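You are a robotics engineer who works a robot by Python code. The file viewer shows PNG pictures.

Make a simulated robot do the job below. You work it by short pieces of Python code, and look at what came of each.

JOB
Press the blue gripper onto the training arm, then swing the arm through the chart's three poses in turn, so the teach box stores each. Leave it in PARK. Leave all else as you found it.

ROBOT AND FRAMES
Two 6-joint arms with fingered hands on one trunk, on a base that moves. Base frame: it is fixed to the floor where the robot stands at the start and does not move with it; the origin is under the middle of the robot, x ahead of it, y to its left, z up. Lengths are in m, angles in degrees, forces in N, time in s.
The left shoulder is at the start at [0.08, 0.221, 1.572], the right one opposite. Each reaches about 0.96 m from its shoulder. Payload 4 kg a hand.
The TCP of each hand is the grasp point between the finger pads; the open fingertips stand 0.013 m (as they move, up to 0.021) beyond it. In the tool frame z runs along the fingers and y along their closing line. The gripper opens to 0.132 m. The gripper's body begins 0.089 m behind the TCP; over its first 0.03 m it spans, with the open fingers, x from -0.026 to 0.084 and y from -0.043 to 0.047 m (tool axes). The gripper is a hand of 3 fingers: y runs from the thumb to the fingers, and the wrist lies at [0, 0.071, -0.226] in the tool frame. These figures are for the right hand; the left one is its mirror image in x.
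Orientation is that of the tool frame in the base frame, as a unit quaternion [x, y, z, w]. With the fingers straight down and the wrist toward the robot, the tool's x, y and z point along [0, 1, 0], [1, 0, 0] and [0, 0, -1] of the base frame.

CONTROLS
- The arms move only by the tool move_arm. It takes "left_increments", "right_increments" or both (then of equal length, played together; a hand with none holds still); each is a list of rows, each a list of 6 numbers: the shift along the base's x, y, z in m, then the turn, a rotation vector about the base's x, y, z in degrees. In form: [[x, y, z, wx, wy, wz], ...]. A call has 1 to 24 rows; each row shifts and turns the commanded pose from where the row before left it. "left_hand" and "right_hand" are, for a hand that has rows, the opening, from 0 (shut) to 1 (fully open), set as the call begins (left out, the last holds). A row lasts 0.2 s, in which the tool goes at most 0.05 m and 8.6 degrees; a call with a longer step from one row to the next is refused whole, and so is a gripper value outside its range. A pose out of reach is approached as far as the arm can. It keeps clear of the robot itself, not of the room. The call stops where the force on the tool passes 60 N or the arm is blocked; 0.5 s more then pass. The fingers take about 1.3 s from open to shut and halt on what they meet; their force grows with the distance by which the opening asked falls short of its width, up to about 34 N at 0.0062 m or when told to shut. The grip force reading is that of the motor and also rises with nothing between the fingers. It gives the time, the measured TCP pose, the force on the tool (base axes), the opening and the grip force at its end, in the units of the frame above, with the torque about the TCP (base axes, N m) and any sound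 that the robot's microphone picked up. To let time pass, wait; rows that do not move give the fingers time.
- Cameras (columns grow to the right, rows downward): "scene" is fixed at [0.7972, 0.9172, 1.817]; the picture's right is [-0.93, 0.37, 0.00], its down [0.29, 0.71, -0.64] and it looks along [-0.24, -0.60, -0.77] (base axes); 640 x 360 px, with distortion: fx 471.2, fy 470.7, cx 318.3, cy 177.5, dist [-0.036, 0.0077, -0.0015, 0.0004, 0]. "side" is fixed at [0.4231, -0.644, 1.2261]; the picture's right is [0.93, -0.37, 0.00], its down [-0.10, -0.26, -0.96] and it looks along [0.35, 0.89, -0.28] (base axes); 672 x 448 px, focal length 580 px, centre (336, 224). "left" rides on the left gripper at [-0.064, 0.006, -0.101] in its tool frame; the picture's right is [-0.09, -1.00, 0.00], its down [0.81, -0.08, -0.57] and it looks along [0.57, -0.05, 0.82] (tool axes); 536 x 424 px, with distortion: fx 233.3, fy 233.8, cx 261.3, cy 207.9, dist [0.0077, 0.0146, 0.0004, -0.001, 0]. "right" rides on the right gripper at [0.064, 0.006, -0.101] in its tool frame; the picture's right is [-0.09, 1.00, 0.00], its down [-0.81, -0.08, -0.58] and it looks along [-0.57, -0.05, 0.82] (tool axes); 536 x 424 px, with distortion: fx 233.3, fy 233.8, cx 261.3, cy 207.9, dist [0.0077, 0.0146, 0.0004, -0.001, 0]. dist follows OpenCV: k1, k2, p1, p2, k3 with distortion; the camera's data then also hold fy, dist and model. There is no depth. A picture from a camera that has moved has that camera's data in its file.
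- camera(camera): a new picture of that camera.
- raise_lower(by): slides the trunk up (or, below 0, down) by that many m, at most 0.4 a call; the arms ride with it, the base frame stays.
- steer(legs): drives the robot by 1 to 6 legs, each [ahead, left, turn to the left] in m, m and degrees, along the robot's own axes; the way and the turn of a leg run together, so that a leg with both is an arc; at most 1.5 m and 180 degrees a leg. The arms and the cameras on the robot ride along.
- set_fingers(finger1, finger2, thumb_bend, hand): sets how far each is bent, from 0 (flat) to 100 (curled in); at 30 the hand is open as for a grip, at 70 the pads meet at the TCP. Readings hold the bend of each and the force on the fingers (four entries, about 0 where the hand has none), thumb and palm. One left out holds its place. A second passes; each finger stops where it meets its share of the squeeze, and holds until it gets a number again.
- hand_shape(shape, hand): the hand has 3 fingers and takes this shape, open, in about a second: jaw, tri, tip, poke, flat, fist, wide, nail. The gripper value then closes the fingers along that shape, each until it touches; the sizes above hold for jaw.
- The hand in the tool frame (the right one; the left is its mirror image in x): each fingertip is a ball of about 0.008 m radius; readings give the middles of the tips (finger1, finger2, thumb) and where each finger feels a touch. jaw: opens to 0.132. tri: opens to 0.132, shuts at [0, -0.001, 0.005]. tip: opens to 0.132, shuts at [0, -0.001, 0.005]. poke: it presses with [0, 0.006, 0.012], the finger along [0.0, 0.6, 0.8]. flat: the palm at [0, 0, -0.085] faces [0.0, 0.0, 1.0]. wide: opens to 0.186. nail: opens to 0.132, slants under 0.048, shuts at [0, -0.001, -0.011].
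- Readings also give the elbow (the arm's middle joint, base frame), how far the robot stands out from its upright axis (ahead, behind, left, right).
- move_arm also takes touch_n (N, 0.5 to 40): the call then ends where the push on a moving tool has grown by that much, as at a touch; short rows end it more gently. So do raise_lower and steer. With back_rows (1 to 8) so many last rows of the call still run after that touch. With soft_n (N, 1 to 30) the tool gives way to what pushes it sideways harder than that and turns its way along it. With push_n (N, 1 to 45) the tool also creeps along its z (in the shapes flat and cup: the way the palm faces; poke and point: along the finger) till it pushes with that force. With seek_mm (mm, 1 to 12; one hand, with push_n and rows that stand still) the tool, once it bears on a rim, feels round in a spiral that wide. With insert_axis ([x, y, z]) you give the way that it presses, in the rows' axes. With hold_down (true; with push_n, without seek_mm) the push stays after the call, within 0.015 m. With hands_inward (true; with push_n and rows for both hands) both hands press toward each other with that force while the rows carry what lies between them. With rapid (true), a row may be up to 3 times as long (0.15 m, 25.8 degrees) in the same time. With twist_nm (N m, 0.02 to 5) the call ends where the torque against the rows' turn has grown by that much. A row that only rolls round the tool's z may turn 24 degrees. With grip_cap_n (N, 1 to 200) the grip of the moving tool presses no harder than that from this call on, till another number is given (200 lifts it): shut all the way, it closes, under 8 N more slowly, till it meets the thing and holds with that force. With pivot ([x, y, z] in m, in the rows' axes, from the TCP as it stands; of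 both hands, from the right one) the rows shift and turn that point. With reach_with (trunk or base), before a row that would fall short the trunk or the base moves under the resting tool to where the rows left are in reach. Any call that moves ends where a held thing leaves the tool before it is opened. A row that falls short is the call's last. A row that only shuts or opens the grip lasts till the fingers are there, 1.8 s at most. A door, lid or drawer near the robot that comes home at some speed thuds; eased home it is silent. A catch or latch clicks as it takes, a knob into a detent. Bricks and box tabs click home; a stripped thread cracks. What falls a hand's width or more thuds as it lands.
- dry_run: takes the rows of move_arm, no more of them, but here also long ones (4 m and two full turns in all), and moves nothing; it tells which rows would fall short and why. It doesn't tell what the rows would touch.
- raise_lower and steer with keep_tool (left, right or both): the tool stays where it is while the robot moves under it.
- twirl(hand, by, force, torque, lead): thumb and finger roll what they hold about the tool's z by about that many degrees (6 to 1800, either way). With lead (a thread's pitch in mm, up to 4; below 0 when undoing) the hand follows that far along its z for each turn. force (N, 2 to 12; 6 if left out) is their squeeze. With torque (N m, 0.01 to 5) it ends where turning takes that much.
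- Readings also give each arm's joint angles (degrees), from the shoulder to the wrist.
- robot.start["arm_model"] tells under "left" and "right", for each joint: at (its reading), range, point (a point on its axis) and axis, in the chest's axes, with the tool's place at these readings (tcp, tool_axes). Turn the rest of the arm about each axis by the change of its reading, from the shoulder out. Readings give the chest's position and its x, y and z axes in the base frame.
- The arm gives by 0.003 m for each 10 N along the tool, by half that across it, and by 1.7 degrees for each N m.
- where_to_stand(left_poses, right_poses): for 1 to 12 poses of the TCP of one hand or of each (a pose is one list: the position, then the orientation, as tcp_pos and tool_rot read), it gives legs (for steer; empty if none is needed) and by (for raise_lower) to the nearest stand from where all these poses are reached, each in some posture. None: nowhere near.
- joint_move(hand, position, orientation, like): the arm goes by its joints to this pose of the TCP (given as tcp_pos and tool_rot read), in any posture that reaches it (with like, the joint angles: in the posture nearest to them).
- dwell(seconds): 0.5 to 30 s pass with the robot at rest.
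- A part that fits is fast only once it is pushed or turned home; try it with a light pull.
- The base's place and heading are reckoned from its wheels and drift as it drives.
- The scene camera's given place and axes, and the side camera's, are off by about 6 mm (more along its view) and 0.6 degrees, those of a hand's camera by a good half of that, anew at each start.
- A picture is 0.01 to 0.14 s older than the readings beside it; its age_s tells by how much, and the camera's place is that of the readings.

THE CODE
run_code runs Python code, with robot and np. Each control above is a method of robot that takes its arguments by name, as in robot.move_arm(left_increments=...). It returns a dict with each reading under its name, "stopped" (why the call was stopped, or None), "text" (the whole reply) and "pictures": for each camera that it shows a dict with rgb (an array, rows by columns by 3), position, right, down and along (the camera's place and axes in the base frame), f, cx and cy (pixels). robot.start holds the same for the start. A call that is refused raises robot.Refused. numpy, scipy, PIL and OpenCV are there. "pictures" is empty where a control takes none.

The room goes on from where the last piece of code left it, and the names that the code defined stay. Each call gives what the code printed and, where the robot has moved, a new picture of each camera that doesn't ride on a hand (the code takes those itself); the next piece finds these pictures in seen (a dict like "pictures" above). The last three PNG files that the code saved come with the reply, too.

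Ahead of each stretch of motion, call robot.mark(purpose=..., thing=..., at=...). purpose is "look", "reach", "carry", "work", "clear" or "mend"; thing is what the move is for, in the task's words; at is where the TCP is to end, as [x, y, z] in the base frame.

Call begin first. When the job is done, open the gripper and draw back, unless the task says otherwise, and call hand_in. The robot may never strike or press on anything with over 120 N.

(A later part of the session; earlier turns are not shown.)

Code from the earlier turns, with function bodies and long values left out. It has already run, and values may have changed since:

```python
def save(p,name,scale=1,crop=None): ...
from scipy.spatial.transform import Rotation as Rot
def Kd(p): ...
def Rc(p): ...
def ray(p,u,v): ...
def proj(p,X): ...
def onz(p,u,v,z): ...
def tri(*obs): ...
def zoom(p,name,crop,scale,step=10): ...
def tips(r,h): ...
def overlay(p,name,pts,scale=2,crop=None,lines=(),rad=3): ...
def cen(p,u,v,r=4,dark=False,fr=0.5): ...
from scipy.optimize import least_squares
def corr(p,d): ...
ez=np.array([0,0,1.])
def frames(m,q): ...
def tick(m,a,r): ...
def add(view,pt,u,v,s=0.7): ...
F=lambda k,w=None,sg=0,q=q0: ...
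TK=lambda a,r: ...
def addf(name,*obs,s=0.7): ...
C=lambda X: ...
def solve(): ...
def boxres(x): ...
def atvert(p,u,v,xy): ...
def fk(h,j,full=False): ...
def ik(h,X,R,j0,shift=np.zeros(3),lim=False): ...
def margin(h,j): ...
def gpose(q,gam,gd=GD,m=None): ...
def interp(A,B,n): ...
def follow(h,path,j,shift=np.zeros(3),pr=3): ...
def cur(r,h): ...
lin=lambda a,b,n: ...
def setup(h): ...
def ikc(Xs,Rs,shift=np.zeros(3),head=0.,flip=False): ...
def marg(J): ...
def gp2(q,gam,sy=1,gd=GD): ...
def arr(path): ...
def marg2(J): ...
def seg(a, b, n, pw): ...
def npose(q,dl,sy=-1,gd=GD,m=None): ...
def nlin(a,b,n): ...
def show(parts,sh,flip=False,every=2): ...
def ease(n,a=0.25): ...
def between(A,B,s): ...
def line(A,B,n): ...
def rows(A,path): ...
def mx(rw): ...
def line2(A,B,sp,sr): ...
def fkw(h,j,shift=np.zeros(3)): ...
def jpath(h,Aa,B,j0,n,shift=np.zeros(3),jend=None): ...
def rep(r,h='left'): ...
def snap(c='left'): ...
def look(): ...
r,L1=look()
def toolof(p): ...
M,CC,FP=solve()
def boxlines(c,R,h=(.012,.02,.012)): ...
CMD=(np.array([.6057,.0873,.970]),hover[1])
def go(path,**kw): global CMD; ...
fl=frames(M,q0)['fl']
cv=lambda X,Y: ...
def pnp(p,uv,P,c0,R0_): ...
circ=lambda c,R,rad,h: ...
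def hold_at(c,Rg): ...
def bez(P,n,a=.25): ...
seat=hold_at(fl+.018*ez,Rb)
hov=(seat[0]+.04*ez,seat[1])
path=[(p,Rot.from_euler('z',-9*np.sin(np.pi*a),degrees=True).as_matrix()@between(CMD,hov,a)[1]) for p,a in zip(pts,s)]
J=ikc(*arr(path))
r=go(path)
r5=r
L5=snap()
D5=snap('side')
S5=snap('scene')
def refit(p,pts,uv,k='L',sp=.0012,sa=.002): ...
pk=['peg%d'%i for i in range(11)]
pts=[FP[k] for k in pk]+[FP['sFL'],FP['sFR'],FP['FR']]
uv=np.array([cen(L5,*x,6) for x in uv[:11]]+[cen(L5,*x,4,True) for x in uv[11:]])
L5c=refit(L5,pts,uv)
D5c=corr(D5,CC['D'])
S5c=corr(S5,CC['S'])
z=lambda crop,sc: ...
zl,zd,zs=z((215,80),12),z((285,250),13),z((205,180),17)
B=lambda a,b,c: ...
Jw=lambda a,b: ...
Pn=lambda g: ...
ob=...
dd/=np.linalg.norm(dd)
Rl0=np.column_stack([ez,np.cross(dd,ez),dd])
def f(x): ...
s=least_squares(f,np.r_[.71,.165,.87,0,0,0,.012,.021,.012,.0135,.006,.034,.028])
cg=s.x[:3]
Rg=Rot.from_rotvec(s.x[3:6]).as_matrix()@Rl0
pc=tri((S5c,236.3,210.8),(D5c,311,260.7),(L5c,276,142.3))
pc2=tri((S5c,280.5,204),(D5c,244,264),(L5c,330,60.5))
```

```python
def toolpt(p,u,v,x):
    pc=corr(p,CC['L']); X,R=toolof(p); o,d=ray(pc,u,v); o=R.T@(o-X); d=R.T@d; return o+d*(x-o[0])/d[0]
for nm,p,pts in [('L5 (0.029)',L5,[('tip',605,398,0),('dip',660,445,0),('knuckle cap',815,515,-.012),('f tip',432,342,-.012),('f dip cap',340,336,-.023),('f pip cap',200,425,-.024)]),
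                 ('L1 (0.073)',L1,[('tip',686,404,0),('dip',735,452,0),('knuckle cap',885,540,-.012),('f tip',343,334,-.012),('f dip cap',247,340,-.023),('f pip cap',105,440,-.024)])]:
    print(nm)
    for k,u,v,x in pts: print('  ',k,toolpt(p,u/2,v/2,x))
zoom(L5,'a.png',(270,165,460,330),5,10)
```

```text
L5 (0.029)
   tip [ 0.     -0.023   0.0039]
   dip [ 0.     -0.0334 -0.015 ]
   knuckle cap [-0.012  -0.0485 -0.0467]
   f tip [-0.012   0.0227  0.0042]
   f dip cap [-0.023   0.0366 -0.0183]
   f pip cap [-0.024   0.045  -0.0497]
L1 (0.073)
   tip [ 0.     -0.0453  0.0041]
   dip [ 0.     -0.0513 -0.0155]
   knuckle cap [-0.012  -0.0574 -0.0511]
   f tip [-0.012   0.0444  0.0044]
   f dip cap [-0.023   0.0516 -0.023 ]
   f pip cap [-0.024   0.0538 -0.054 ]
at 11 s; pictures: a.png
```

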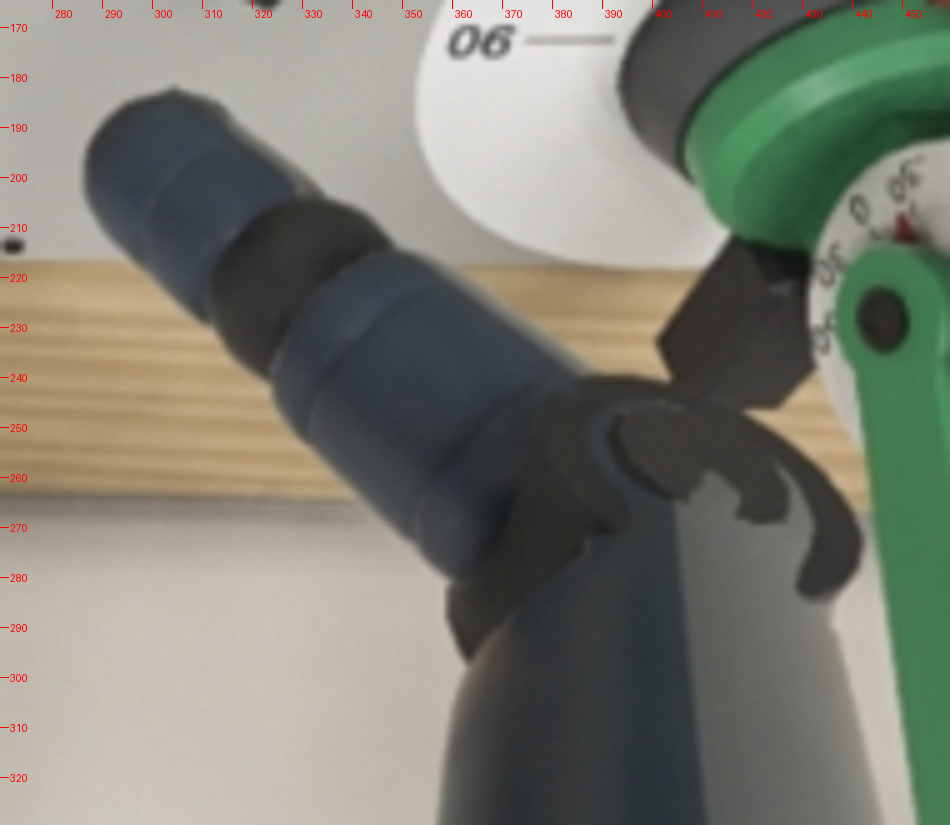

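```python
def graspof(cg,Rg,yaw=3,off=(.001,.001,.007)):
    a=np.radians(yaw); z=-Rg[:,0]; y=Rg[:,1]*np.cos(a)+Rg[:,2]*np.sin(a); R=np.column_stack([np.cross(y,z),y,z])
    return cg+Rg@np.array(off)-.0045*z,R
g=graspof(cg,Rg); hv=(g[0]-.05*g[1][:,2],g[1])
SHIFT=np.array([0,0,-.14])
Xn,Rn=cur(r5,'left'); Xt,Rt_=toolof(L5); print(Xn,Xt)
st=((Xn+Xt)/2+SHIFT,Rn)
pts,s=bez([st[0],st[0]+[.03,0,0],hv[0]-.015*g[1][:,2]-[.015,0,0],hv[0]],7)
path=[(p,between(st,hv,a)[1]) for p,a in zip(pts,s)]
print(pts,mx(rows(st,path))); print(ikc(*arr(path+[g]),SHIFT).round())
robot.mark(purpose='mend',thing='blue gripper',at=[float(x) for x in g[0]])
r=robot.raise_lower(by=-.14); rep(r)
Xn,Rn=cur(r,'left'); CMD=((Xn+st[0])/2,Rn); print(Xn-st[0])
r=go(path,left_hand=0.375); r6=r
L6=snap(); save(L6,'a.png',2)
```

```text
[0.6326 0.1746 1.0836] [0.6317 0.1725 1.0837]
[[0.638  0.1733 0.9436]
 [0.651  0.1714 0.9432]
 [0.6654 0.1678 0.9419]
 [0.6794 0.1634 0.9396]
 [0.6932 0.1594 0.9355]
 [0.7048 0.1577 0.9297]
 [0.7095 0.1581 0.9262]] (np.float64(0.0149), np.float64(4.7))
[[ -14.   24.   -0.   82.  -44. -108.  -73.]
 [ -15.   27.   -0.   78.  -46. -106.  -76.]
 [ -15.   30.   -0.   72.  -48. -103.  -78.]
 [ -16.   32.   -0.   66.  -50. -100.  -79.]
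 [ -17.   36.   -0.   60.  -52.  -97.  -80.]
 [ -17.   38.   -0.   53.  -53.  -94.  -81.]
 [ -17.   40.   -0.   50.  -54.  -93.  -81.]
 [ -16.   44.   -0.   35.  -55.  -85.  -72.]]
t 11.9 stopped None pos [0.6338 0.1726 1.0719] F [-0.3, -0.6, 0.1] T [-0.01, 0.02, 0.01] open 0.0293 grip 0.0
  J [-13.7, 23.7, 0.0, 82.7, -43.0, -107.9, -71.9] ff [0.0, 0.0, 0.0, 0.0, 0.0, 0.0] tips [[-0.012, 0.0232, 0.006], [0.0119, 0.0234, 0.0044], [0.0005, -0.0233, 0.0039]] chest [0.0028, -0.0004, 1.5604]
  > right hand out of reach, approached as far as the arm can: row 1 (row 1: the arm would meet the robot's body; short by 0.128 m and 0.0 degrees)
[ 0.0016 -0.0009  0.1282]
Traceback (most recent call last):
  File "code32", line 15, in <module>
    r=go(path,left_hand=0.375); r6=r
  File "code22", line 7, in go
    rw=rows(CMD,path); r=robot.move_arm(left_increments=rw,**kw); CMD=path[-1]; rep(r)
                         ~~~~~~~~~~~~~~^^^^^^^^^^^^^^^^^^^^^^^^^
Refused: row 1 steps farther than a row can; nothing moved
at 12 s; pictures: scene, side
```

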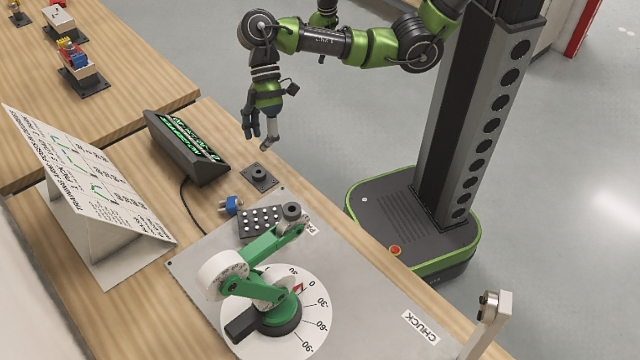

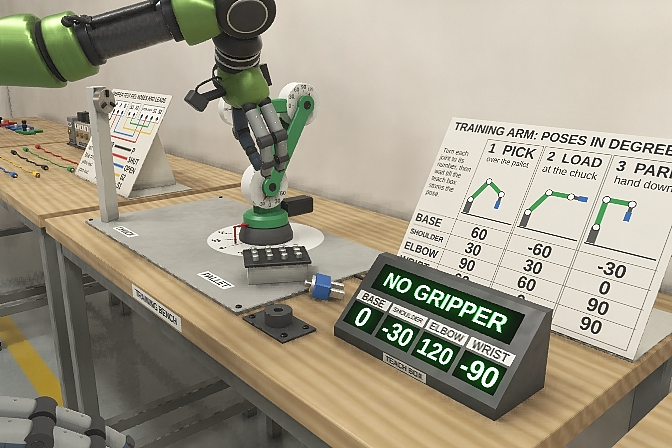

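```python
r6=r; print(r['right_joint angles'],r['right_elbow'],r['right_tcp_pos'],r['trunk travel left (down, up)'])
L6=snap(); D6=snap('side'); S6=snap('scene')
zoom(L6,'a.png',(200,70,290,155),12,5); zoom(D6,'b.png',(285,250,365,315),13,5); zoom(S6,'c.png',(205,180,265,230),17,5)
```

```text
[19.6, -26.3, 0.0, 114.1, -1.5, -92.6, -19.8] [-0.0448, -0.1765, 1.2057] [0.3493, -0.2903, 0.929] [-0.812, 0.028]
at 12 s; pictures: a.png, b.png, c.png
```

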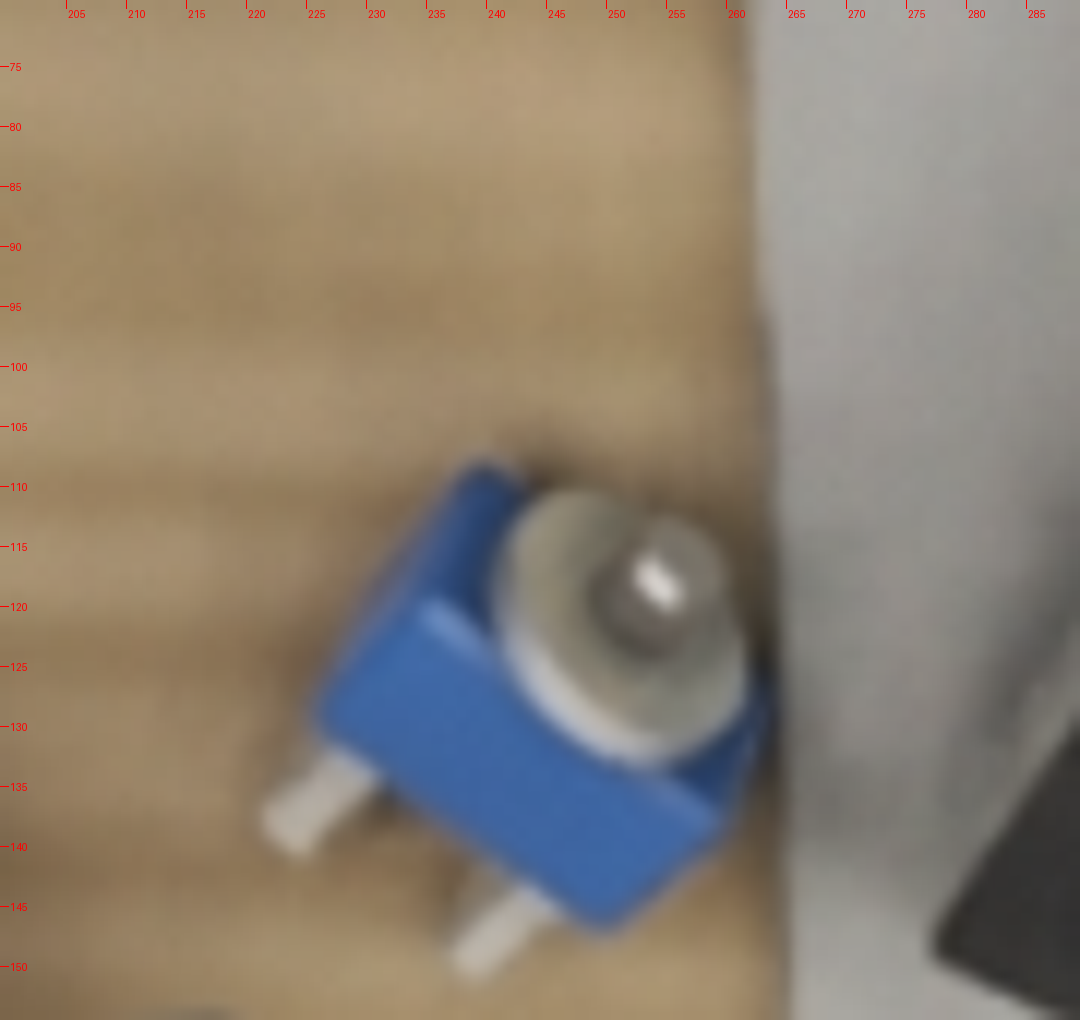

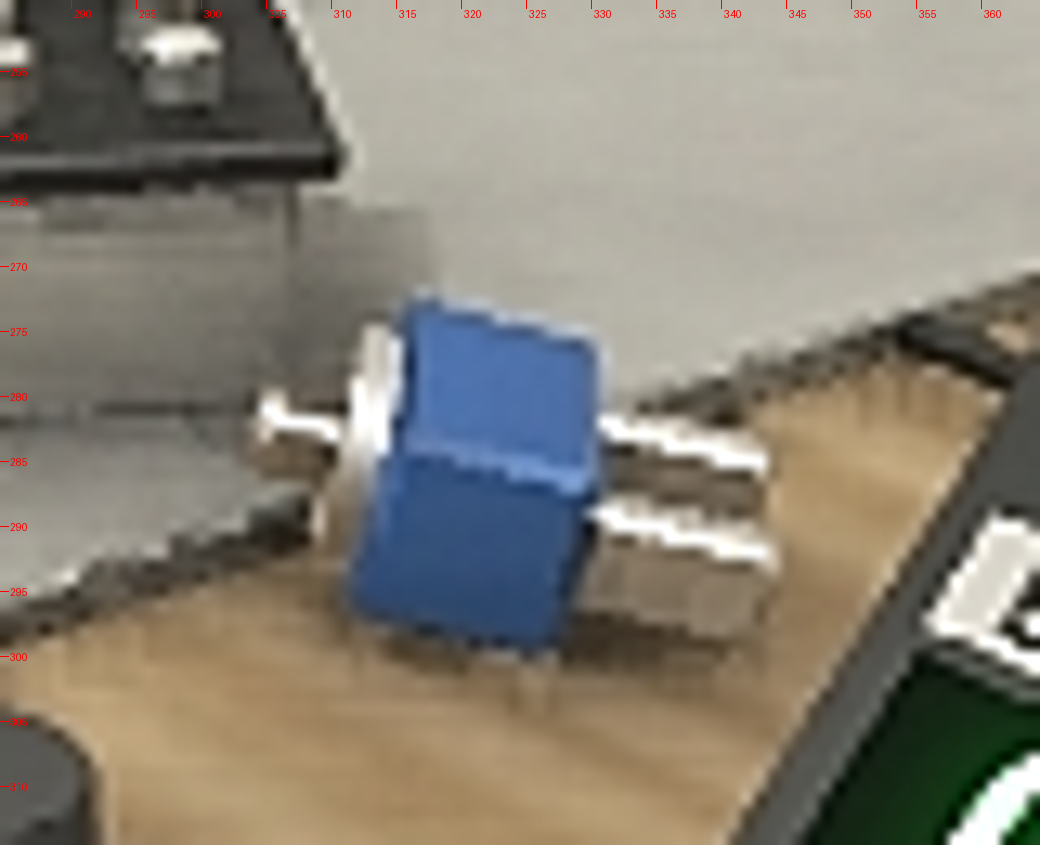

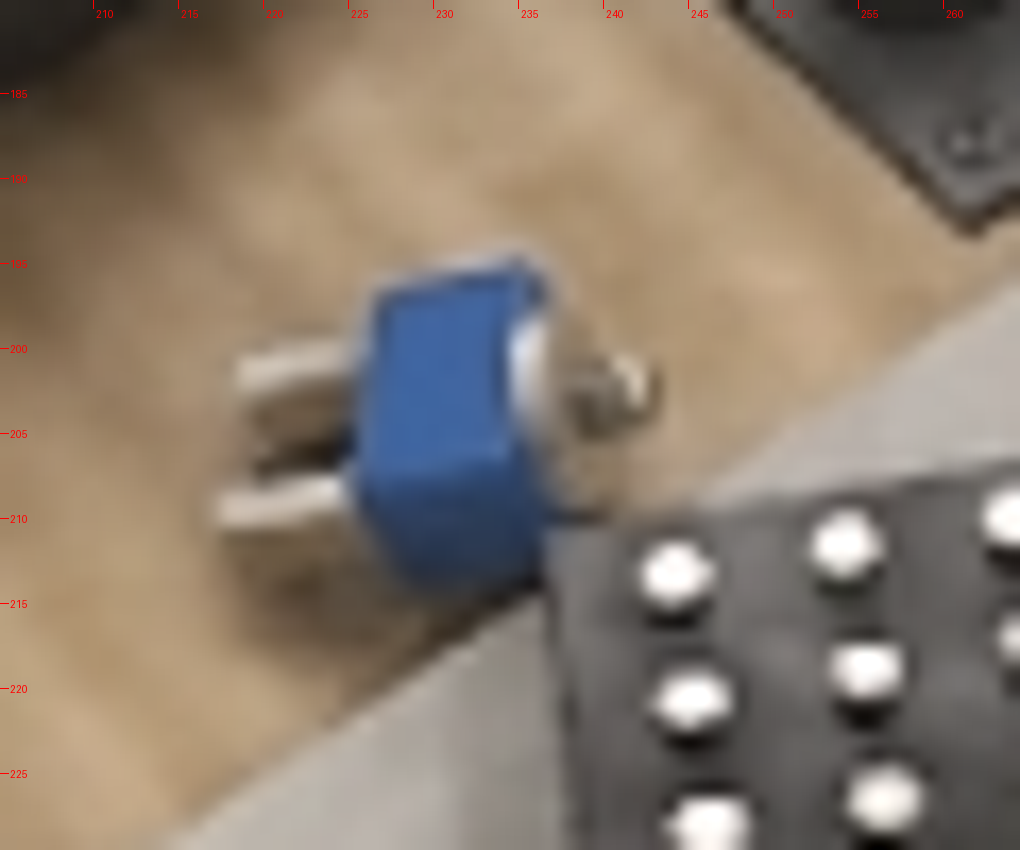

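```python
GDIM=np.array([.0121,.0206,.0124,.0133,.0068,.0351,.0285])
def autoref(p,names,rad,dark):
    pc=corr(p,CC['L']); pts=[FP[k] for k in names]; uv0=proj(pc,pts)
    uv=np.array([cen(p,*x,rr,dk) for x,rr,dk in zip(uv0,rad,dark)]); return refit(p,pts,uv)
L6c=autoref(L6,pk+['sFL','sFR','FR'],[6]*11+[4]*3,[False]*11+[True]*3); D6c=corr(D6,CC['D']); S6c=corr(S6,CC['S'])
zl=z((200,70),12) if callable(z) else None
mk=lambda crop,sc:(lambda X,Y:(crop[0]+X/sc-.5,crop[1]+Y/sc-.5))
zl,zd,zs=mk((200,70),12),mk((285,250),13),mk((205,180),17)
ob=[(L6c,B(1,1,-1),zl(425,605)),(L6c,B(1,-1,-1),zl(728,828)),(L6c,B(1,1,1),zl(312,720)),(L6c,B(1,-1,1),zl(608,942)),(L6c,B(-1,1,-1),zl(480,455)),(L6c,Jw(1,1),zl(275,843)),(L6c,Jw(1,-1),zl(465,975)),(L6c,Pn,zl(682,560)),
(D6c,B(1,-1,-1),zd(415,298)),(D6c,B(1,-1,1),zd(598,345)),(D6c,B(1,1,-1),zd(398,445)),(D6c,B(1,1,1),zd(595,490)),(D6c,B(-1,1,-1),zd(348,610)),(D6c,B(-1,1,1),zd(550,658)),(D6c,Pn,zd(255,440)),(D6c,Jw(1,1),zd(776,545)),(D6c,Jw(-1,1),zd(753,632)),
(S6c,B(1,1,1),zs(375,290)),(S6c,B(1,1,-1),zs(520,262)),(S6c,B(1,-1,1),zs(352,482)),(S6c,B(1,-1,-1),zs(505,458)),(S6c,B(-1,-1,1),zs(415,595)),(S6c,Pn,zs(640,392)),(S6c,Jw(1,1),zs(237,375)),(S6c,Jw(1,-1),zs(217,510))]
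s=least_squares(f,np.r_[.71,.165,.87,0,0,0,GDIM]); print(s.x,np.sqrt((s.fun**2).mean()))
cg=s.x[:3]; Rg=Rot.from_rotvec(s.x[3:6]).as_matrix()@Rl0; print(Rg,'azimuth d',np.degrees(np.arctan2(Rg[1,2],Rg[0,2])),'elev',np.degrees(np.arcsin(Rg[2,2])))
GDIM=(GDIM+s.x[6:])/2
for nm,X in [('pallet',pc[0]),('tb front',[.68,.0425,.875]),('tb rear',[.783,.067,.854]),('tb top',[.7824,.0621,.95])]: print(nm,Rg.T@(X-cg))
print('lowest',[(cg+Rg@v)[2].round(4) for v in [B(-1,1,1)(GDIM),B(-1,-1,1)(GDIM),Jw(-1,1)(GDIM),Jw(-1,-1)(GDIM),np.array([-.0155,0,-.015])]])
for lean in (0,8,15):
    Rq=Rg@Rot.from_euler('y',-lean,degrees=True).as_matrix()
    g=graspof(cg,Rq); print(lean,g[1][:,2],[ (dz,ikc([g[0]],[g[1]],np.array([0,0,dz])).round()[0].tolist()) for dz in (-.16,-.22,-.28,-.34)])
```

```text
refit [-0.0002  0.0015 -0.0001  0.      0.001  -0.0021] rms 0.40995460899151864
[ 0.7202  0.1676  0.8682  0.1382  0.2025 -0.0218  0.0119  0.0202  0.012
  0.0136  0.0061  0.0364  0.0274] 0.31610024686219695
[[ 0.199  -0.3579  0.9123]
 [-0.139  -0.9318 -0.3353]
 [ 0.9701 -0.0601 -0.2352]] azimuth d -20.177296124990146 elev -13.601518986114497
pallet [ 0.0206 -0.0424 -0.0234]
tb front [0.016  0.1306 0.0037]
tb rear [0.0127 0.0721 0.0943]
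tb top [0.1064 0.0711 0.0729]
lowest [np.float64(0.8524), np.float64(0.8549), np.float64(0.8527), np.float64(0.8543), np.float64(0.8567)]
0 [-0.199   0.139  -0.9701] [(-0.16, [-13.0, 59.0, -0.0, -58.0, -80.0, -46.0, -20.0]), (-0.22, [-13.0, 63.0, -0.0, -19.0, -51.0, -65.0, -68.0]), (-0.28, [-13.0, 60.0, -0.0, 29.0, -46.0, -96.0, -101.0]), (-0.34, [-13.0, 59.0, -0.0, 41.0, -47.0, -103.0, -109.0])]
8 [-0.324   0.1843 -0.9279] [(-0.16, [-13.0, 59.0, -0.0, -112.0, -119.0, -55.0, 40.0]), (-0.22, [-13.0, 63.0, -0.0, -72.0, -81.0, -47.0, -17.0]), (-0.28, [-13.0, 67.0, -0.0, -40.0, -55.0, -61.0, -59.0]), (-0.34, [-13.0, 72.0, -0.0, -15.0, -47.0, -80.0, -83.0])]
15 [-0.4283  0.2211 -0.8762] [(-0.16, [-14.0, 59.0, -0.0, -162.0, -133.0, -81.0, 78.0]), (-0.22, [-14.0, 63.0, -0.0, -120.0, -116.0, -54.0, 37.0]), (-0.28, [-14.0, 67.0, -0.0, -86.0, -83.0, -47.0, -13.0]), (-0.34, [-14.0, 71.0, -0.0, -60.0, -60.0, -57.0, -49.0])]
at 12 s; pictures: none, as the robot has not moved
```

```python
def grasp2(cg,Rg,yaw=4,h=.8665,roll=2,doff=.0068):
    az=np.arctan2(Rg[1,2],Rg[0,2]); dh=np.array([np.cos(az),np.sin(az),0]); th=np.cross(dh,ez)
    a=np.radians(yaw); y=th*np.cos(a)+dh*np.sin(a); R=np.column_stack([np.cross(y,-ez),y,-ez])
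    R=R@Rot.from_euler('x',roll,degrees=True).as_matrix()
    p=cg+dh*0; p[2]=h; p=p+dh*(doff-(p-cg)@Rg[:,2])/(dh@Rg[:,2])
    return p-.0045*R[:,2],R
g=grasp2(cg,Rg)
def tipsin(g,cg,Rg,half): return (g[0]+np.array([[-.012,half,.005],[.012,half,.005],[0,-half,.004]])@g[1].T-cg)@Rg
print(g,tipsin(g,cg,Rg,.0275),sep='\n'); print(g[0]+np.array([[-.012,.032,.005],[.012,.032,.005],[0,-.032,.004]])@g[1].T)
DZ=-.18; SH0=np.array([0,0,-.012]); SHIFT=np.array([0,0,DZ])
hv=(g[0]+.045*ez,g[1]); up=(hv[0]-SHIFT+SH0,hv[1])
print(ikc(*arr([hv,g]),SHIFT).round())
Xn,Rn=cur(r6,'left'); Xt,Rt_=toolof(L6); CMD=((Xn+Xt)/2,Rn); print(Xn,Xt)
pl=line(CMD,up,8); print(ikc(*arr(pl),SH0).round())
AR=cur(r6,'right'); BR=fkw('right',[4,-12,0,99,0,-92,-4],SH0); print(BR[0])
pr=line(AR,BR,8); rl,rr=rows(CMD,pl),rows(AR,pr); print(mx(rl),mx(rr))
print(robot.dry_run(left_increments=rl,right_increments=rr)['text'])
```

```text
(array([0.7264, 0.1652, 0.871 ]), array([[ 0.9604, -0.2784,  0.0097],
       [-0.2786, -0.9598,  0.0335],
       [ 0.    , -0.0349, -0.9994]]))
[[-0.0021  0.0284 -0.0026]
 [ 0.0034  0.0264  0.0206]
 [-0.0008 -0.0274  0.0046]]
[[0.706  0.138  0.8649]
 [0.729  0.1313 0.8649]
 [0.7353 0.196  0.8681]]
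[[-12.  44.  -0.  50. -42. -91. -96.]
 [-12.  45.  -0.  41. -42. -84. -90.]]
[0.6338 0.1726 1.0719] [0.6324 0.1717 1.0712]
[[ -14.   24.   -0.   82.  -43. -108.  -74.]
 [ -13.   27.   -0.   79.  -43. -106.  -77.]
 [ -13.   30.   -0.   74.  -43. -103.  -81.]
 [ -13.   33.   -0.   70.  -43. -101.  -85.]
 [ -12.   36.   -0.   64.  -43.  -98.  -89.]
 [ -12.   40.   -0.   58.  -42.  -95.  -93.]
 [ -12.   43.   -0.   53.  -42.  -92.  -95.]
 [ -12.   44.   -0.   50.  -42.  -91.  -96.]]
[ 0.453  -0.2393  0.9015]
(np.float64(0.015), np.float64(5.1)) (np.float64(0.0189), np.float64(0.0))
every row is in reach
left fingertips at the last pose, as now bent (base frame): [[0.709, 0.148, 1.076], [0.732, 0.141, 1.077], [0.734, 0.189, 1.079]]
right fingertips at the last pose, as now bent (base frame): [[0.517, -0.228, 0.94], [0.517, -0.252, 0.94], [0.394, -0.239, 0.855]]
at 12 s; pictures: scene, side
```

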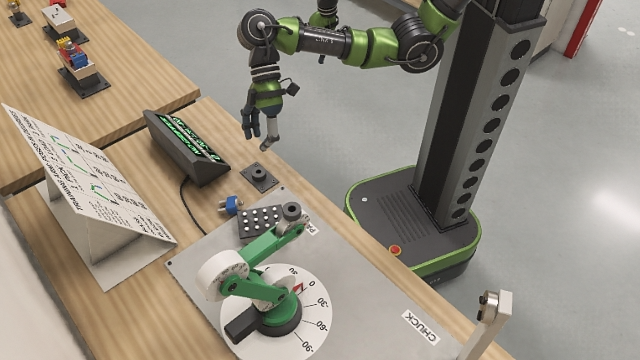

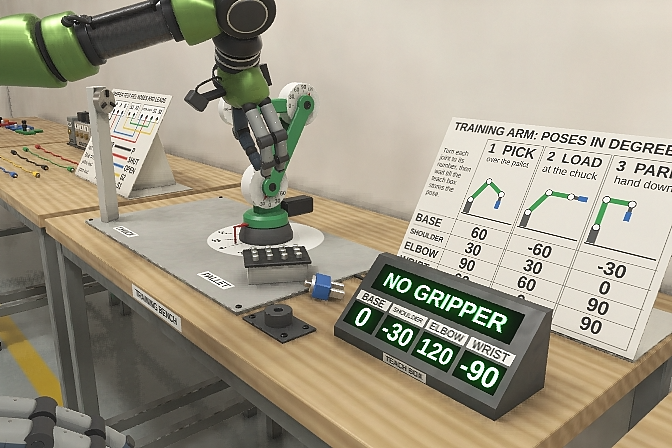

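```python
DZ=-.145; SHIFT=np.array([0,0,DZ]); up=(hv[0]-SHIFT+SH0,hv[1])
print(ikc(*arr([hv,g]),SHIFT).round())
robot.mark(purpose='mend',thing='blue gripper',at=[float(x) for x in g[0]])
r=go(line(CMD,up,8),right_increments=rr,left_hand=0.375)
r=robot.raise_lower(by=DZ+.012); rep(r); r7=r
CMD=hv; print(cur(r,'left')[0]-CMD[0])
L7=snap(); print(toolof(L7)[0]-CMD[0])
overlay(corr(L7,CC['L']),'a.png',tips(r,'left'),4,(150,60,390,270),boxlines(cg,Rg,GDIM[:3]))
```

```text
[[-12.  45.  -0.  43. -42. -86. -92.]
 [-12.  49.  -0.  28. -43. -77. -84.]]
t 14.0 stopped None pos [0.7274 0.1671 1.0465] F [0.1, 0.3, 0.1] T [0.01, -0.01, -0.03] open 0.0495 grip 0.1
  J [-11.7, 45.6, 0.0, 41.9, -42.2, -84.9, -91.6] ff [0.1, 0.0, 0.1, 0.0, 0.0, 0.0] tips [[-0.0109, 0.0329, 0.0064], [0.0121, 0.0334, 0.0055], [0.0004, -0.0337, 0.0036]] chest [0.0045, -0.0001, 1.5598]
  > left joints allow a turn about the tool's z of: [70.0, -20.0]
  > right joints allow a turn about the tool's z of: [170.0, -160.0]
  err [ 0.001   0.0019 -0.0025] [-0.04 -0.06 -0.04]
t 16.1 stopped None pos [0.729  0.1669 0.9153] F [0.1, -0.5, -0.6] T [0.01, 0.01, 0.01] open 0.0495 grip 0.0
  J [-11.7, 45.6, 0.0, 42.2, -42.1, -84.9, -91.7] ff [0.0, 0.0, 0.0, 0.0, 0.0, 0.0] tips [[-0.0109, 0.0329, 0.0064], [0.0121, 0.0334, 0.0055], [0.0004, -0.0337, 0.0036]] chest [0.0051, -0.0016, 1.4258]
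[ 0.0026  0.0017 -0.0007]
[0.0006 0.0005 0.    ]
at 16 s; pictures: scene, side, a.png
```

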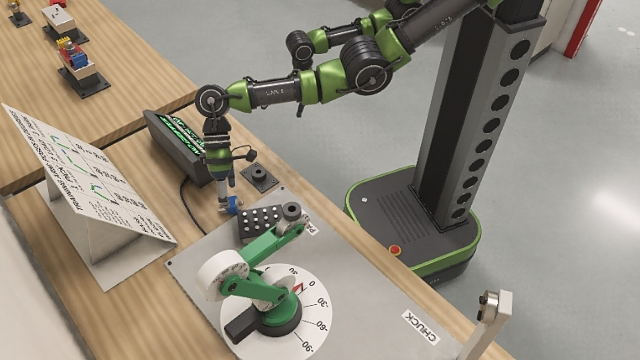

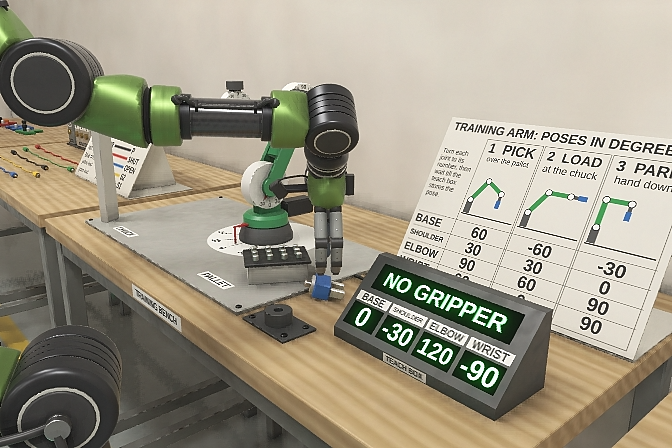

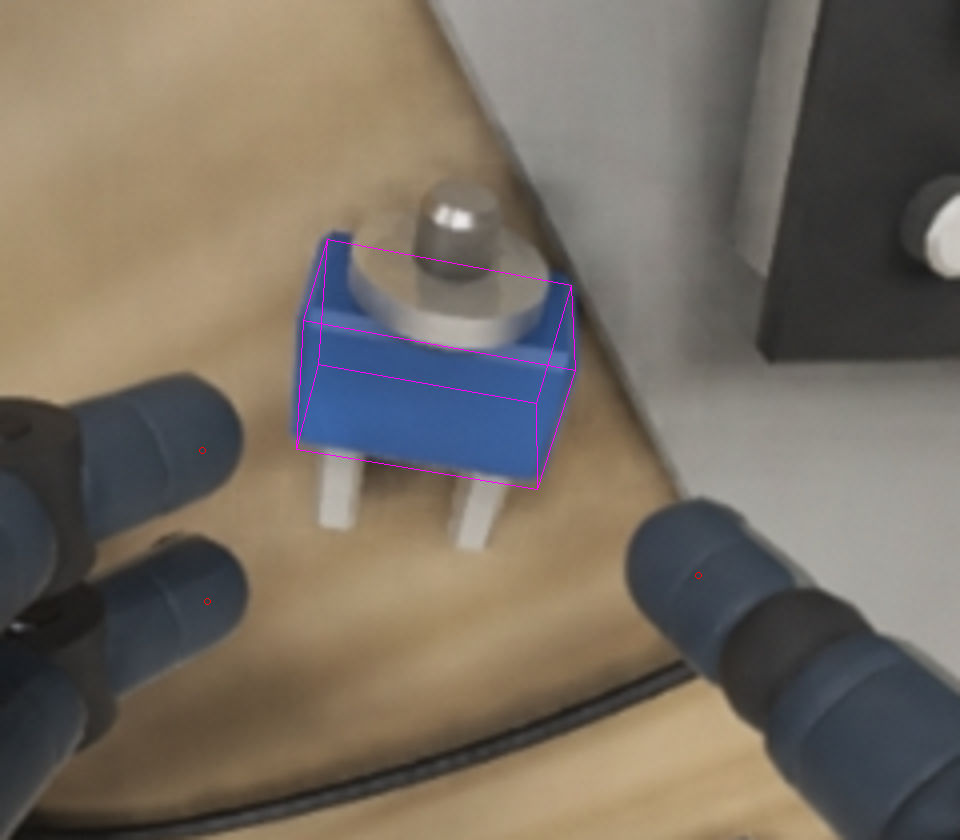

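```python
L7c=corr(L7,CC['L']); zl=mk((150,60),4)
ob7=[(B(1,1,-1),zl(301,313)),(B(1,-1,-1),zl(576,357)),(B(1,1,1),zl(293,440)),(B(1,-1,1),zl(536,482)),(B(-1,1,-1),zl(327,233)),(B(-1,-1,-1),zl(571,279)),(Jw(1,1),zl(337,530)),(Jw(1,-1),zl(469,549)),(Pn,zl(462,207))]
def f7(x):
    R=Rot.from_rotvec(x[3:]).as_matrix()@Rg
    return np.r_[np.concatenate([proj(L7c,cg+x[:3]+R@pt(GDIM))[0]-uv for pt,uv in ob7])/.7,x[:3]/[.003,.003,.001],x[3:]/.03]
s=least_squares(f7,np.zeros(6)); print(s.x,np.sqrt((s.fun[:-6]**2).mean()))
cg7=cg+s.x[:3]; Rg7=Rot.from_rotvec(s.x[3:]).as_matrix()@Rg; print(Rg7)
X7,R7=toolof(L7)
g=grasp2(cg7,Rg7); CMD=(np.r_[X7[:2],.9157],CMD[1])
print(g[0],CMD[0],tipsin(g,cg7,Rg7,.0275))
r=go(line(CMD,g,7),touch_n=6); r8=r
L8=snap(); D8=snap('side')
overlay(corr(L8,CC['L']),'a.png',tips(r,'left'),4,(150,90,390,300),boxlines(cg7,Rg7,GDIM[:3]))
overlay(corr(D8,CC['D']),'b.png',tips(r,'left'),12,(285,250,365,315),boxlines(cg7,Rg7,GDIM[:3]))
```

```text
[-0.0007 -0.     -0.0009  0.0004 -0.0052  0.0043] 1.1118333627724304
[[ 0.1945 -0.3535  0.915 ]
 [-0.1385 -0.9333 -0.3312]
 [ 0.9711 -0.0623 -0.2305]]
[0.7258 0.1651 0.871 ] [0.7269 0.1657 0.9157] [[-0.0011  0.0284 -0.0026]
 [ 0.0043  0.0263  0.0206]
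 [ 0.     -0.0275  0.0046]]
t 18.5 stopped None pos [0.7258 0.1654 0.8713] F [0.1, -0.3, 2.7] T [0.08, -0.02, 0.01] open 0.0495 grip 0.1
  J [-12.0, 50.2, 0.0, 25.5, -43.6, -76.6, -82.9] ff [0.0, 0.0, 0.0, 0.0, 2.7, 0.0] tips [[-0.0109, 0.0329, 0.0064], [0.0121, 0.0334, 0.0055], [0.0004, -0.0337, 0.0036]] chest [0.0023, -0.0015, 1.4272]
  > left_touch: [-, -, [-0.0031, -0.0365, 0.0134]]
  > left joints allow a turn about the tool's z of: [70.0, 0.0]
  err [-0.      0.0003  0.0003] [ 0.28 -0.22  0.03]
at 19 s; pictures: scene, side, a.png, b.png
```

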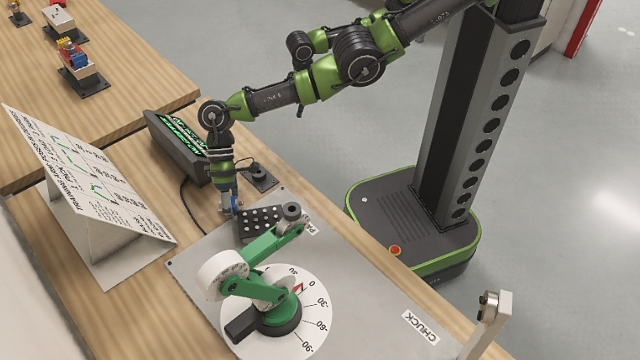

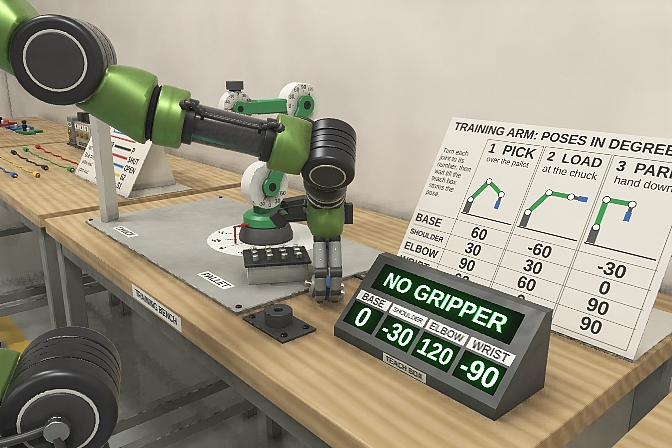

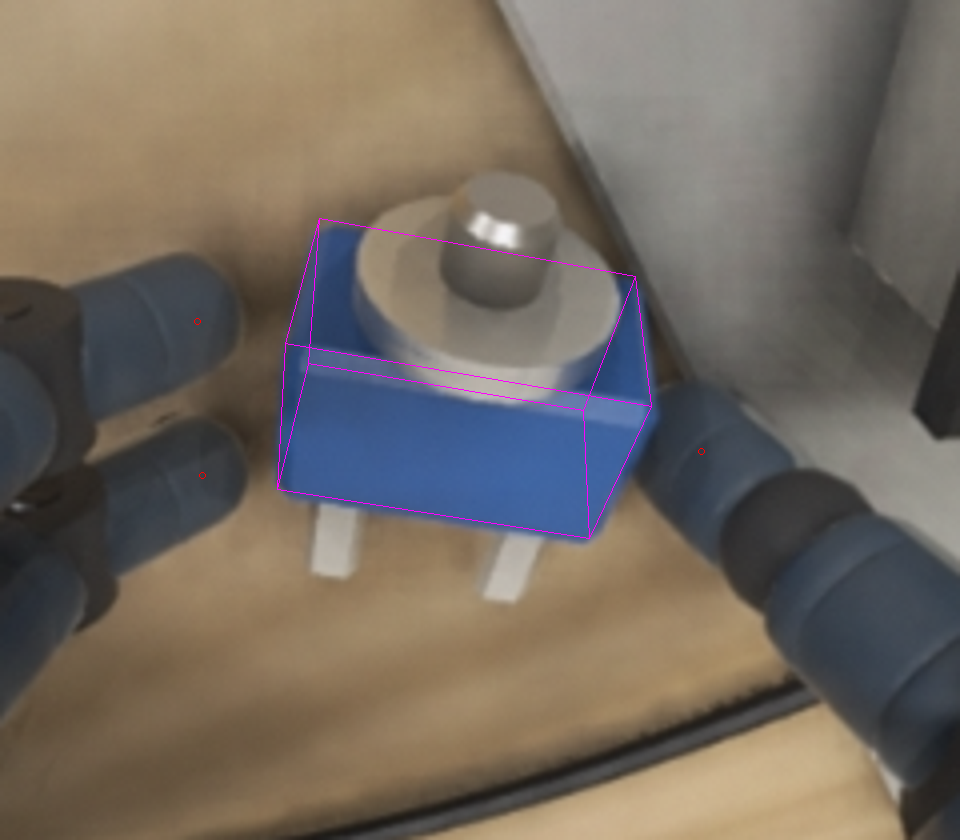

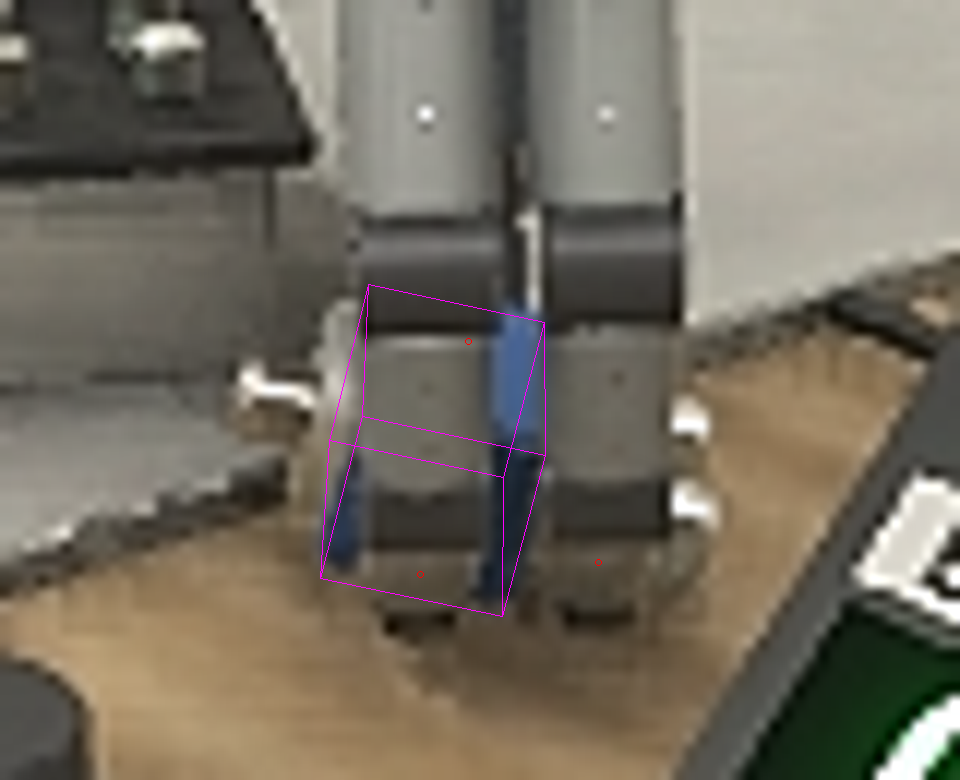

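```python
L8c=corr(L8,CC['L']); zl=mk((150,90),4)
ob8=[(B(1,1,-1),zl(293,357)),(B(1,-1,-1),zl(655,412)),(B(1,1,1),zl(281,494)),(B(1,-1,1),zl(591,545)),(B(-1,1,-1),zl(321,226)),(Jw(1,1),zl(331,578)),(Jw(1,-1),zl(501,603)),(Pn,zl(507,195))]
X8,R8=toolof(L8); print(X8-CMD[0])
def f8(x):
    R=Rot.from_rotvec(x[3:]).as_matrix()@Rg7
    return np.r_[np.concatenate([proj(L8c,cg7+x[:3]+R@pt(GDIM))[0]-uv for pt,uv in ob8])/.8,x[:3]/.003,x[3:]/.03]
s=least_squares(f8,np.zeros(6)); print(s.x,s.fun.round(1))
cg8=cg7+s.x[:3]; Rg8=Rot.from_rotvec(s.x[3:]).as_matrix()@Rg7
print(tipsin((X8,R8),cg8,Rg8,.0275))
print(tipsin(cur(r8,'left'),cg,Rg,.0275))
zoom(L8,'a.png',(200,120,330,250),8,5)
```

```text
[-0.0003 -0.0011 -0.0004]
[ 0.001   0.0002  0.0002 -0.0128 -0.0027  0.0019] [-0.9 -1.5 -0.   0.   0.1  1.1  0.6 -0.3  0.2  0.4 -0.9 -0.4  0.7 -0.4
  0.2  1.1  0.3  0.1  0.1 -0.4 -0.1  0.1]
[[-0.0021  0.03   -0.0032]
 [ 0.0032  0.028   0.0201]
 [-0.0002 -0.0258  0.0039]]
[[-0.0021  0.0284 -0.0031]
 [ 0.0035  0.0263  0.0202]
 [-0.0005 -0.0274  0.0038]]
at 19 s; pictures: a.png
```

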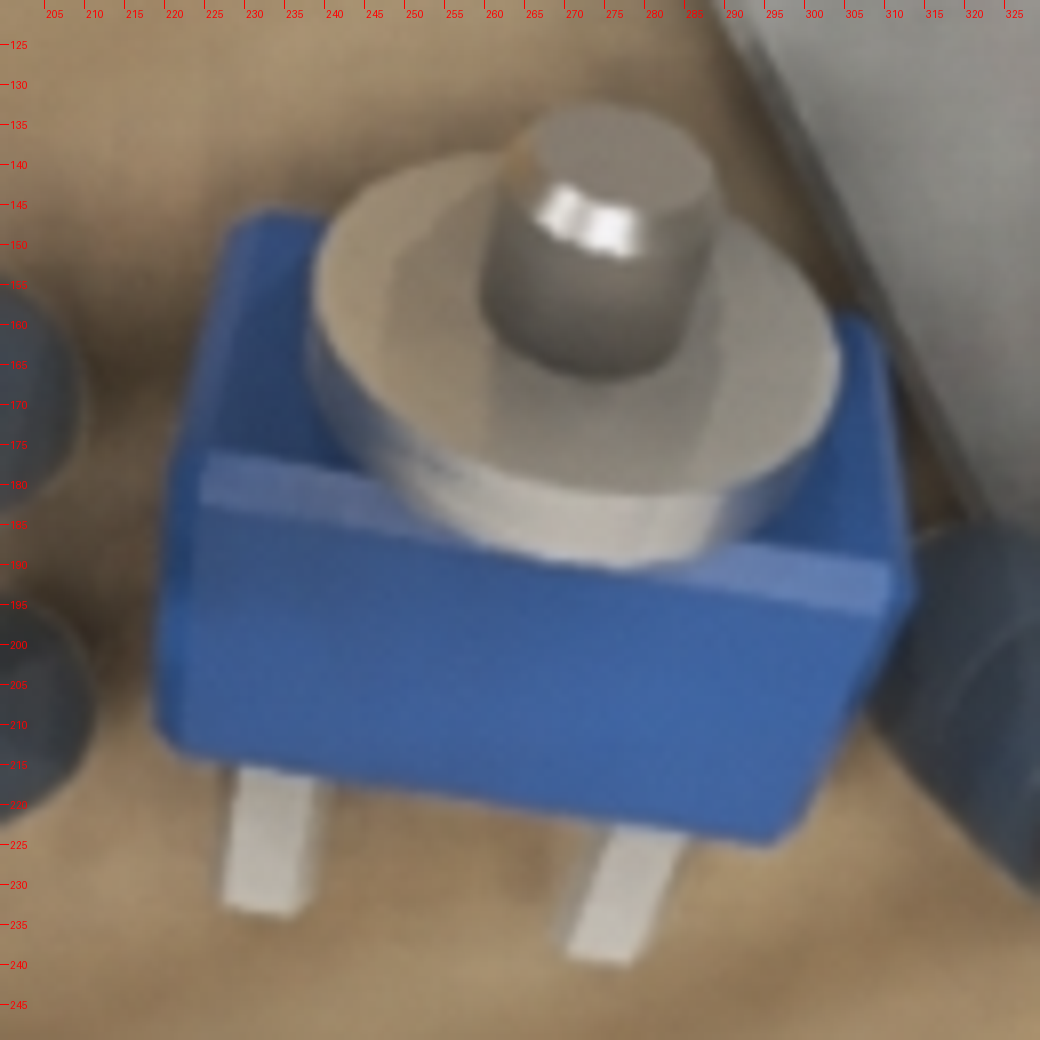

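```python
r=go([CMD],left_hand=0.15,grip_cap_n=18); r9=r
L9=snap(); zoom(L9,'a.png',(180,120,340,260),7,5)
```

```text
t 20.4 stopped None pos [0.7244 0.1663 0.8695] F [0.6, -0.1, 0.4] T [-0.05, -0.01, 0.02] open 0.0379 grip 18.0
  J [-11.9, 50.0, 0.0, 25.6, -43.5, -76.4, -82.9] ff [8.7, 7.7, 0.0, 0.1, 16.4, 0.0] tips [[-0.0117, 0.0257, 0.0051], [0.0122, 0.0242, 0.005], [-0.0001, -0.0253, 0.003]] chest [0.0038, -0.0018, 1.4276]
  > left_touch: [[-0.0111, 0.0209, 0.0055], [0.0121, 0.0189, 0.0046], [-0.0012, -0.0202, 0.0031]]
  > left joints allow a turn about the tool's z of: [70.0, 0.0]
  err [-0.0014  0.0012 -0.0015] [-0.07 -0.29  0.02]
at 20 s; pictures: scene, side, a.png
```

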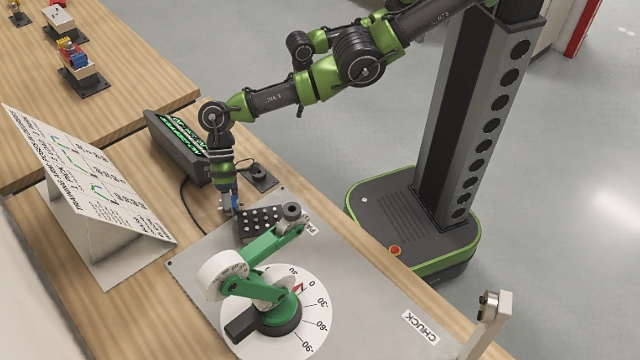

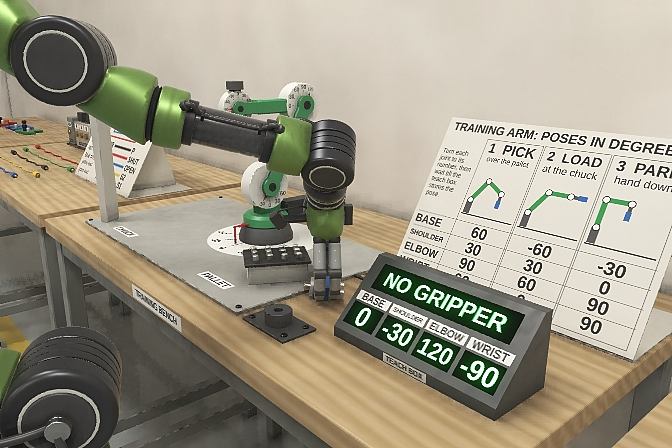

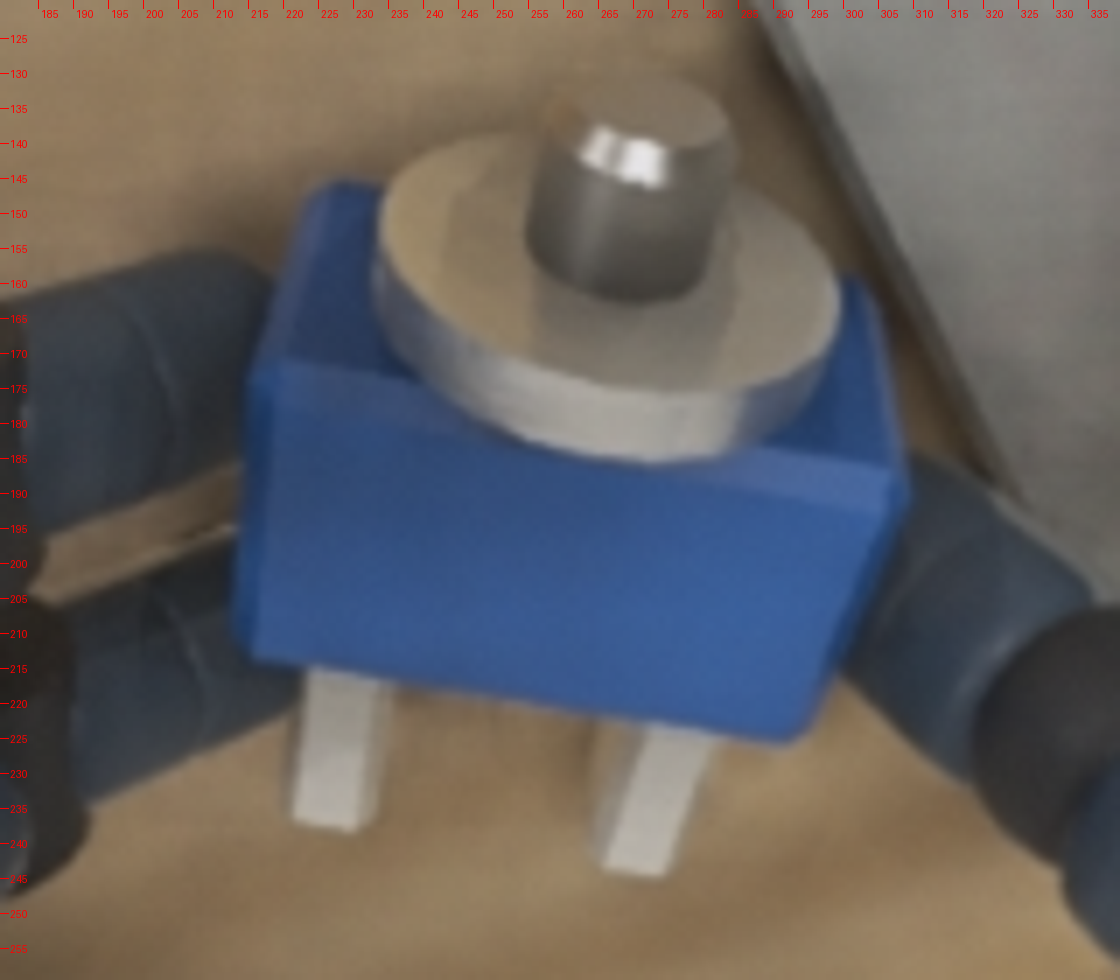

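```python
robot.mark(purpose='carry',thing='blue gripper',at=[float(x) for x in fl+.025*ez])
r=go([(CMD[0]+np.array([-.1*h,-.06*h,h]),CMD[1]) for h in (.003,.009,.018,.03,.042,.051,.055)]); r10=r
L10=snap(); zoom(L10,'a.png',(180,120,340,260),7,5); D10=snap('side'); S10=snap('scene')
zoom(D10,'b.png',(285,215,365,280),13,5)
```

```text
t 22.2 stopped None pos [0.7211 0.1625 0.9243] F [0.2, -0.2, -0.6] T [-0.01, 0.02, -0.03] open 0.0379 grip 17.8
  J [-12.3, 43.9, 0.0, 46.7, -42.1, -87.7, -92.9] ff [8.4, 7.8, 0.0, 0.1, 16.3, 0.0] tips [[-0.0117, 0.0257, 0.0051], [0.0122, 0.0242, 0.005], [-0.0001, -0.0253, 0.003]] chest [0.0038, -0.0018, 1.4276]
  > left_touch: [[-0.0102, 0.021, 0.0052], [0.0118, 0.0195, 0.0057], [-0.0007, -0.0202, 0.003]]
  > left joints allow a turn about the tool's z of: [70.0, -20.0]
  err [ 0.0008  0.0007 -0.0017] [-0.07 -0.29  0.02]
at 22 s; pictures: scene, side, a.png, b.png
```

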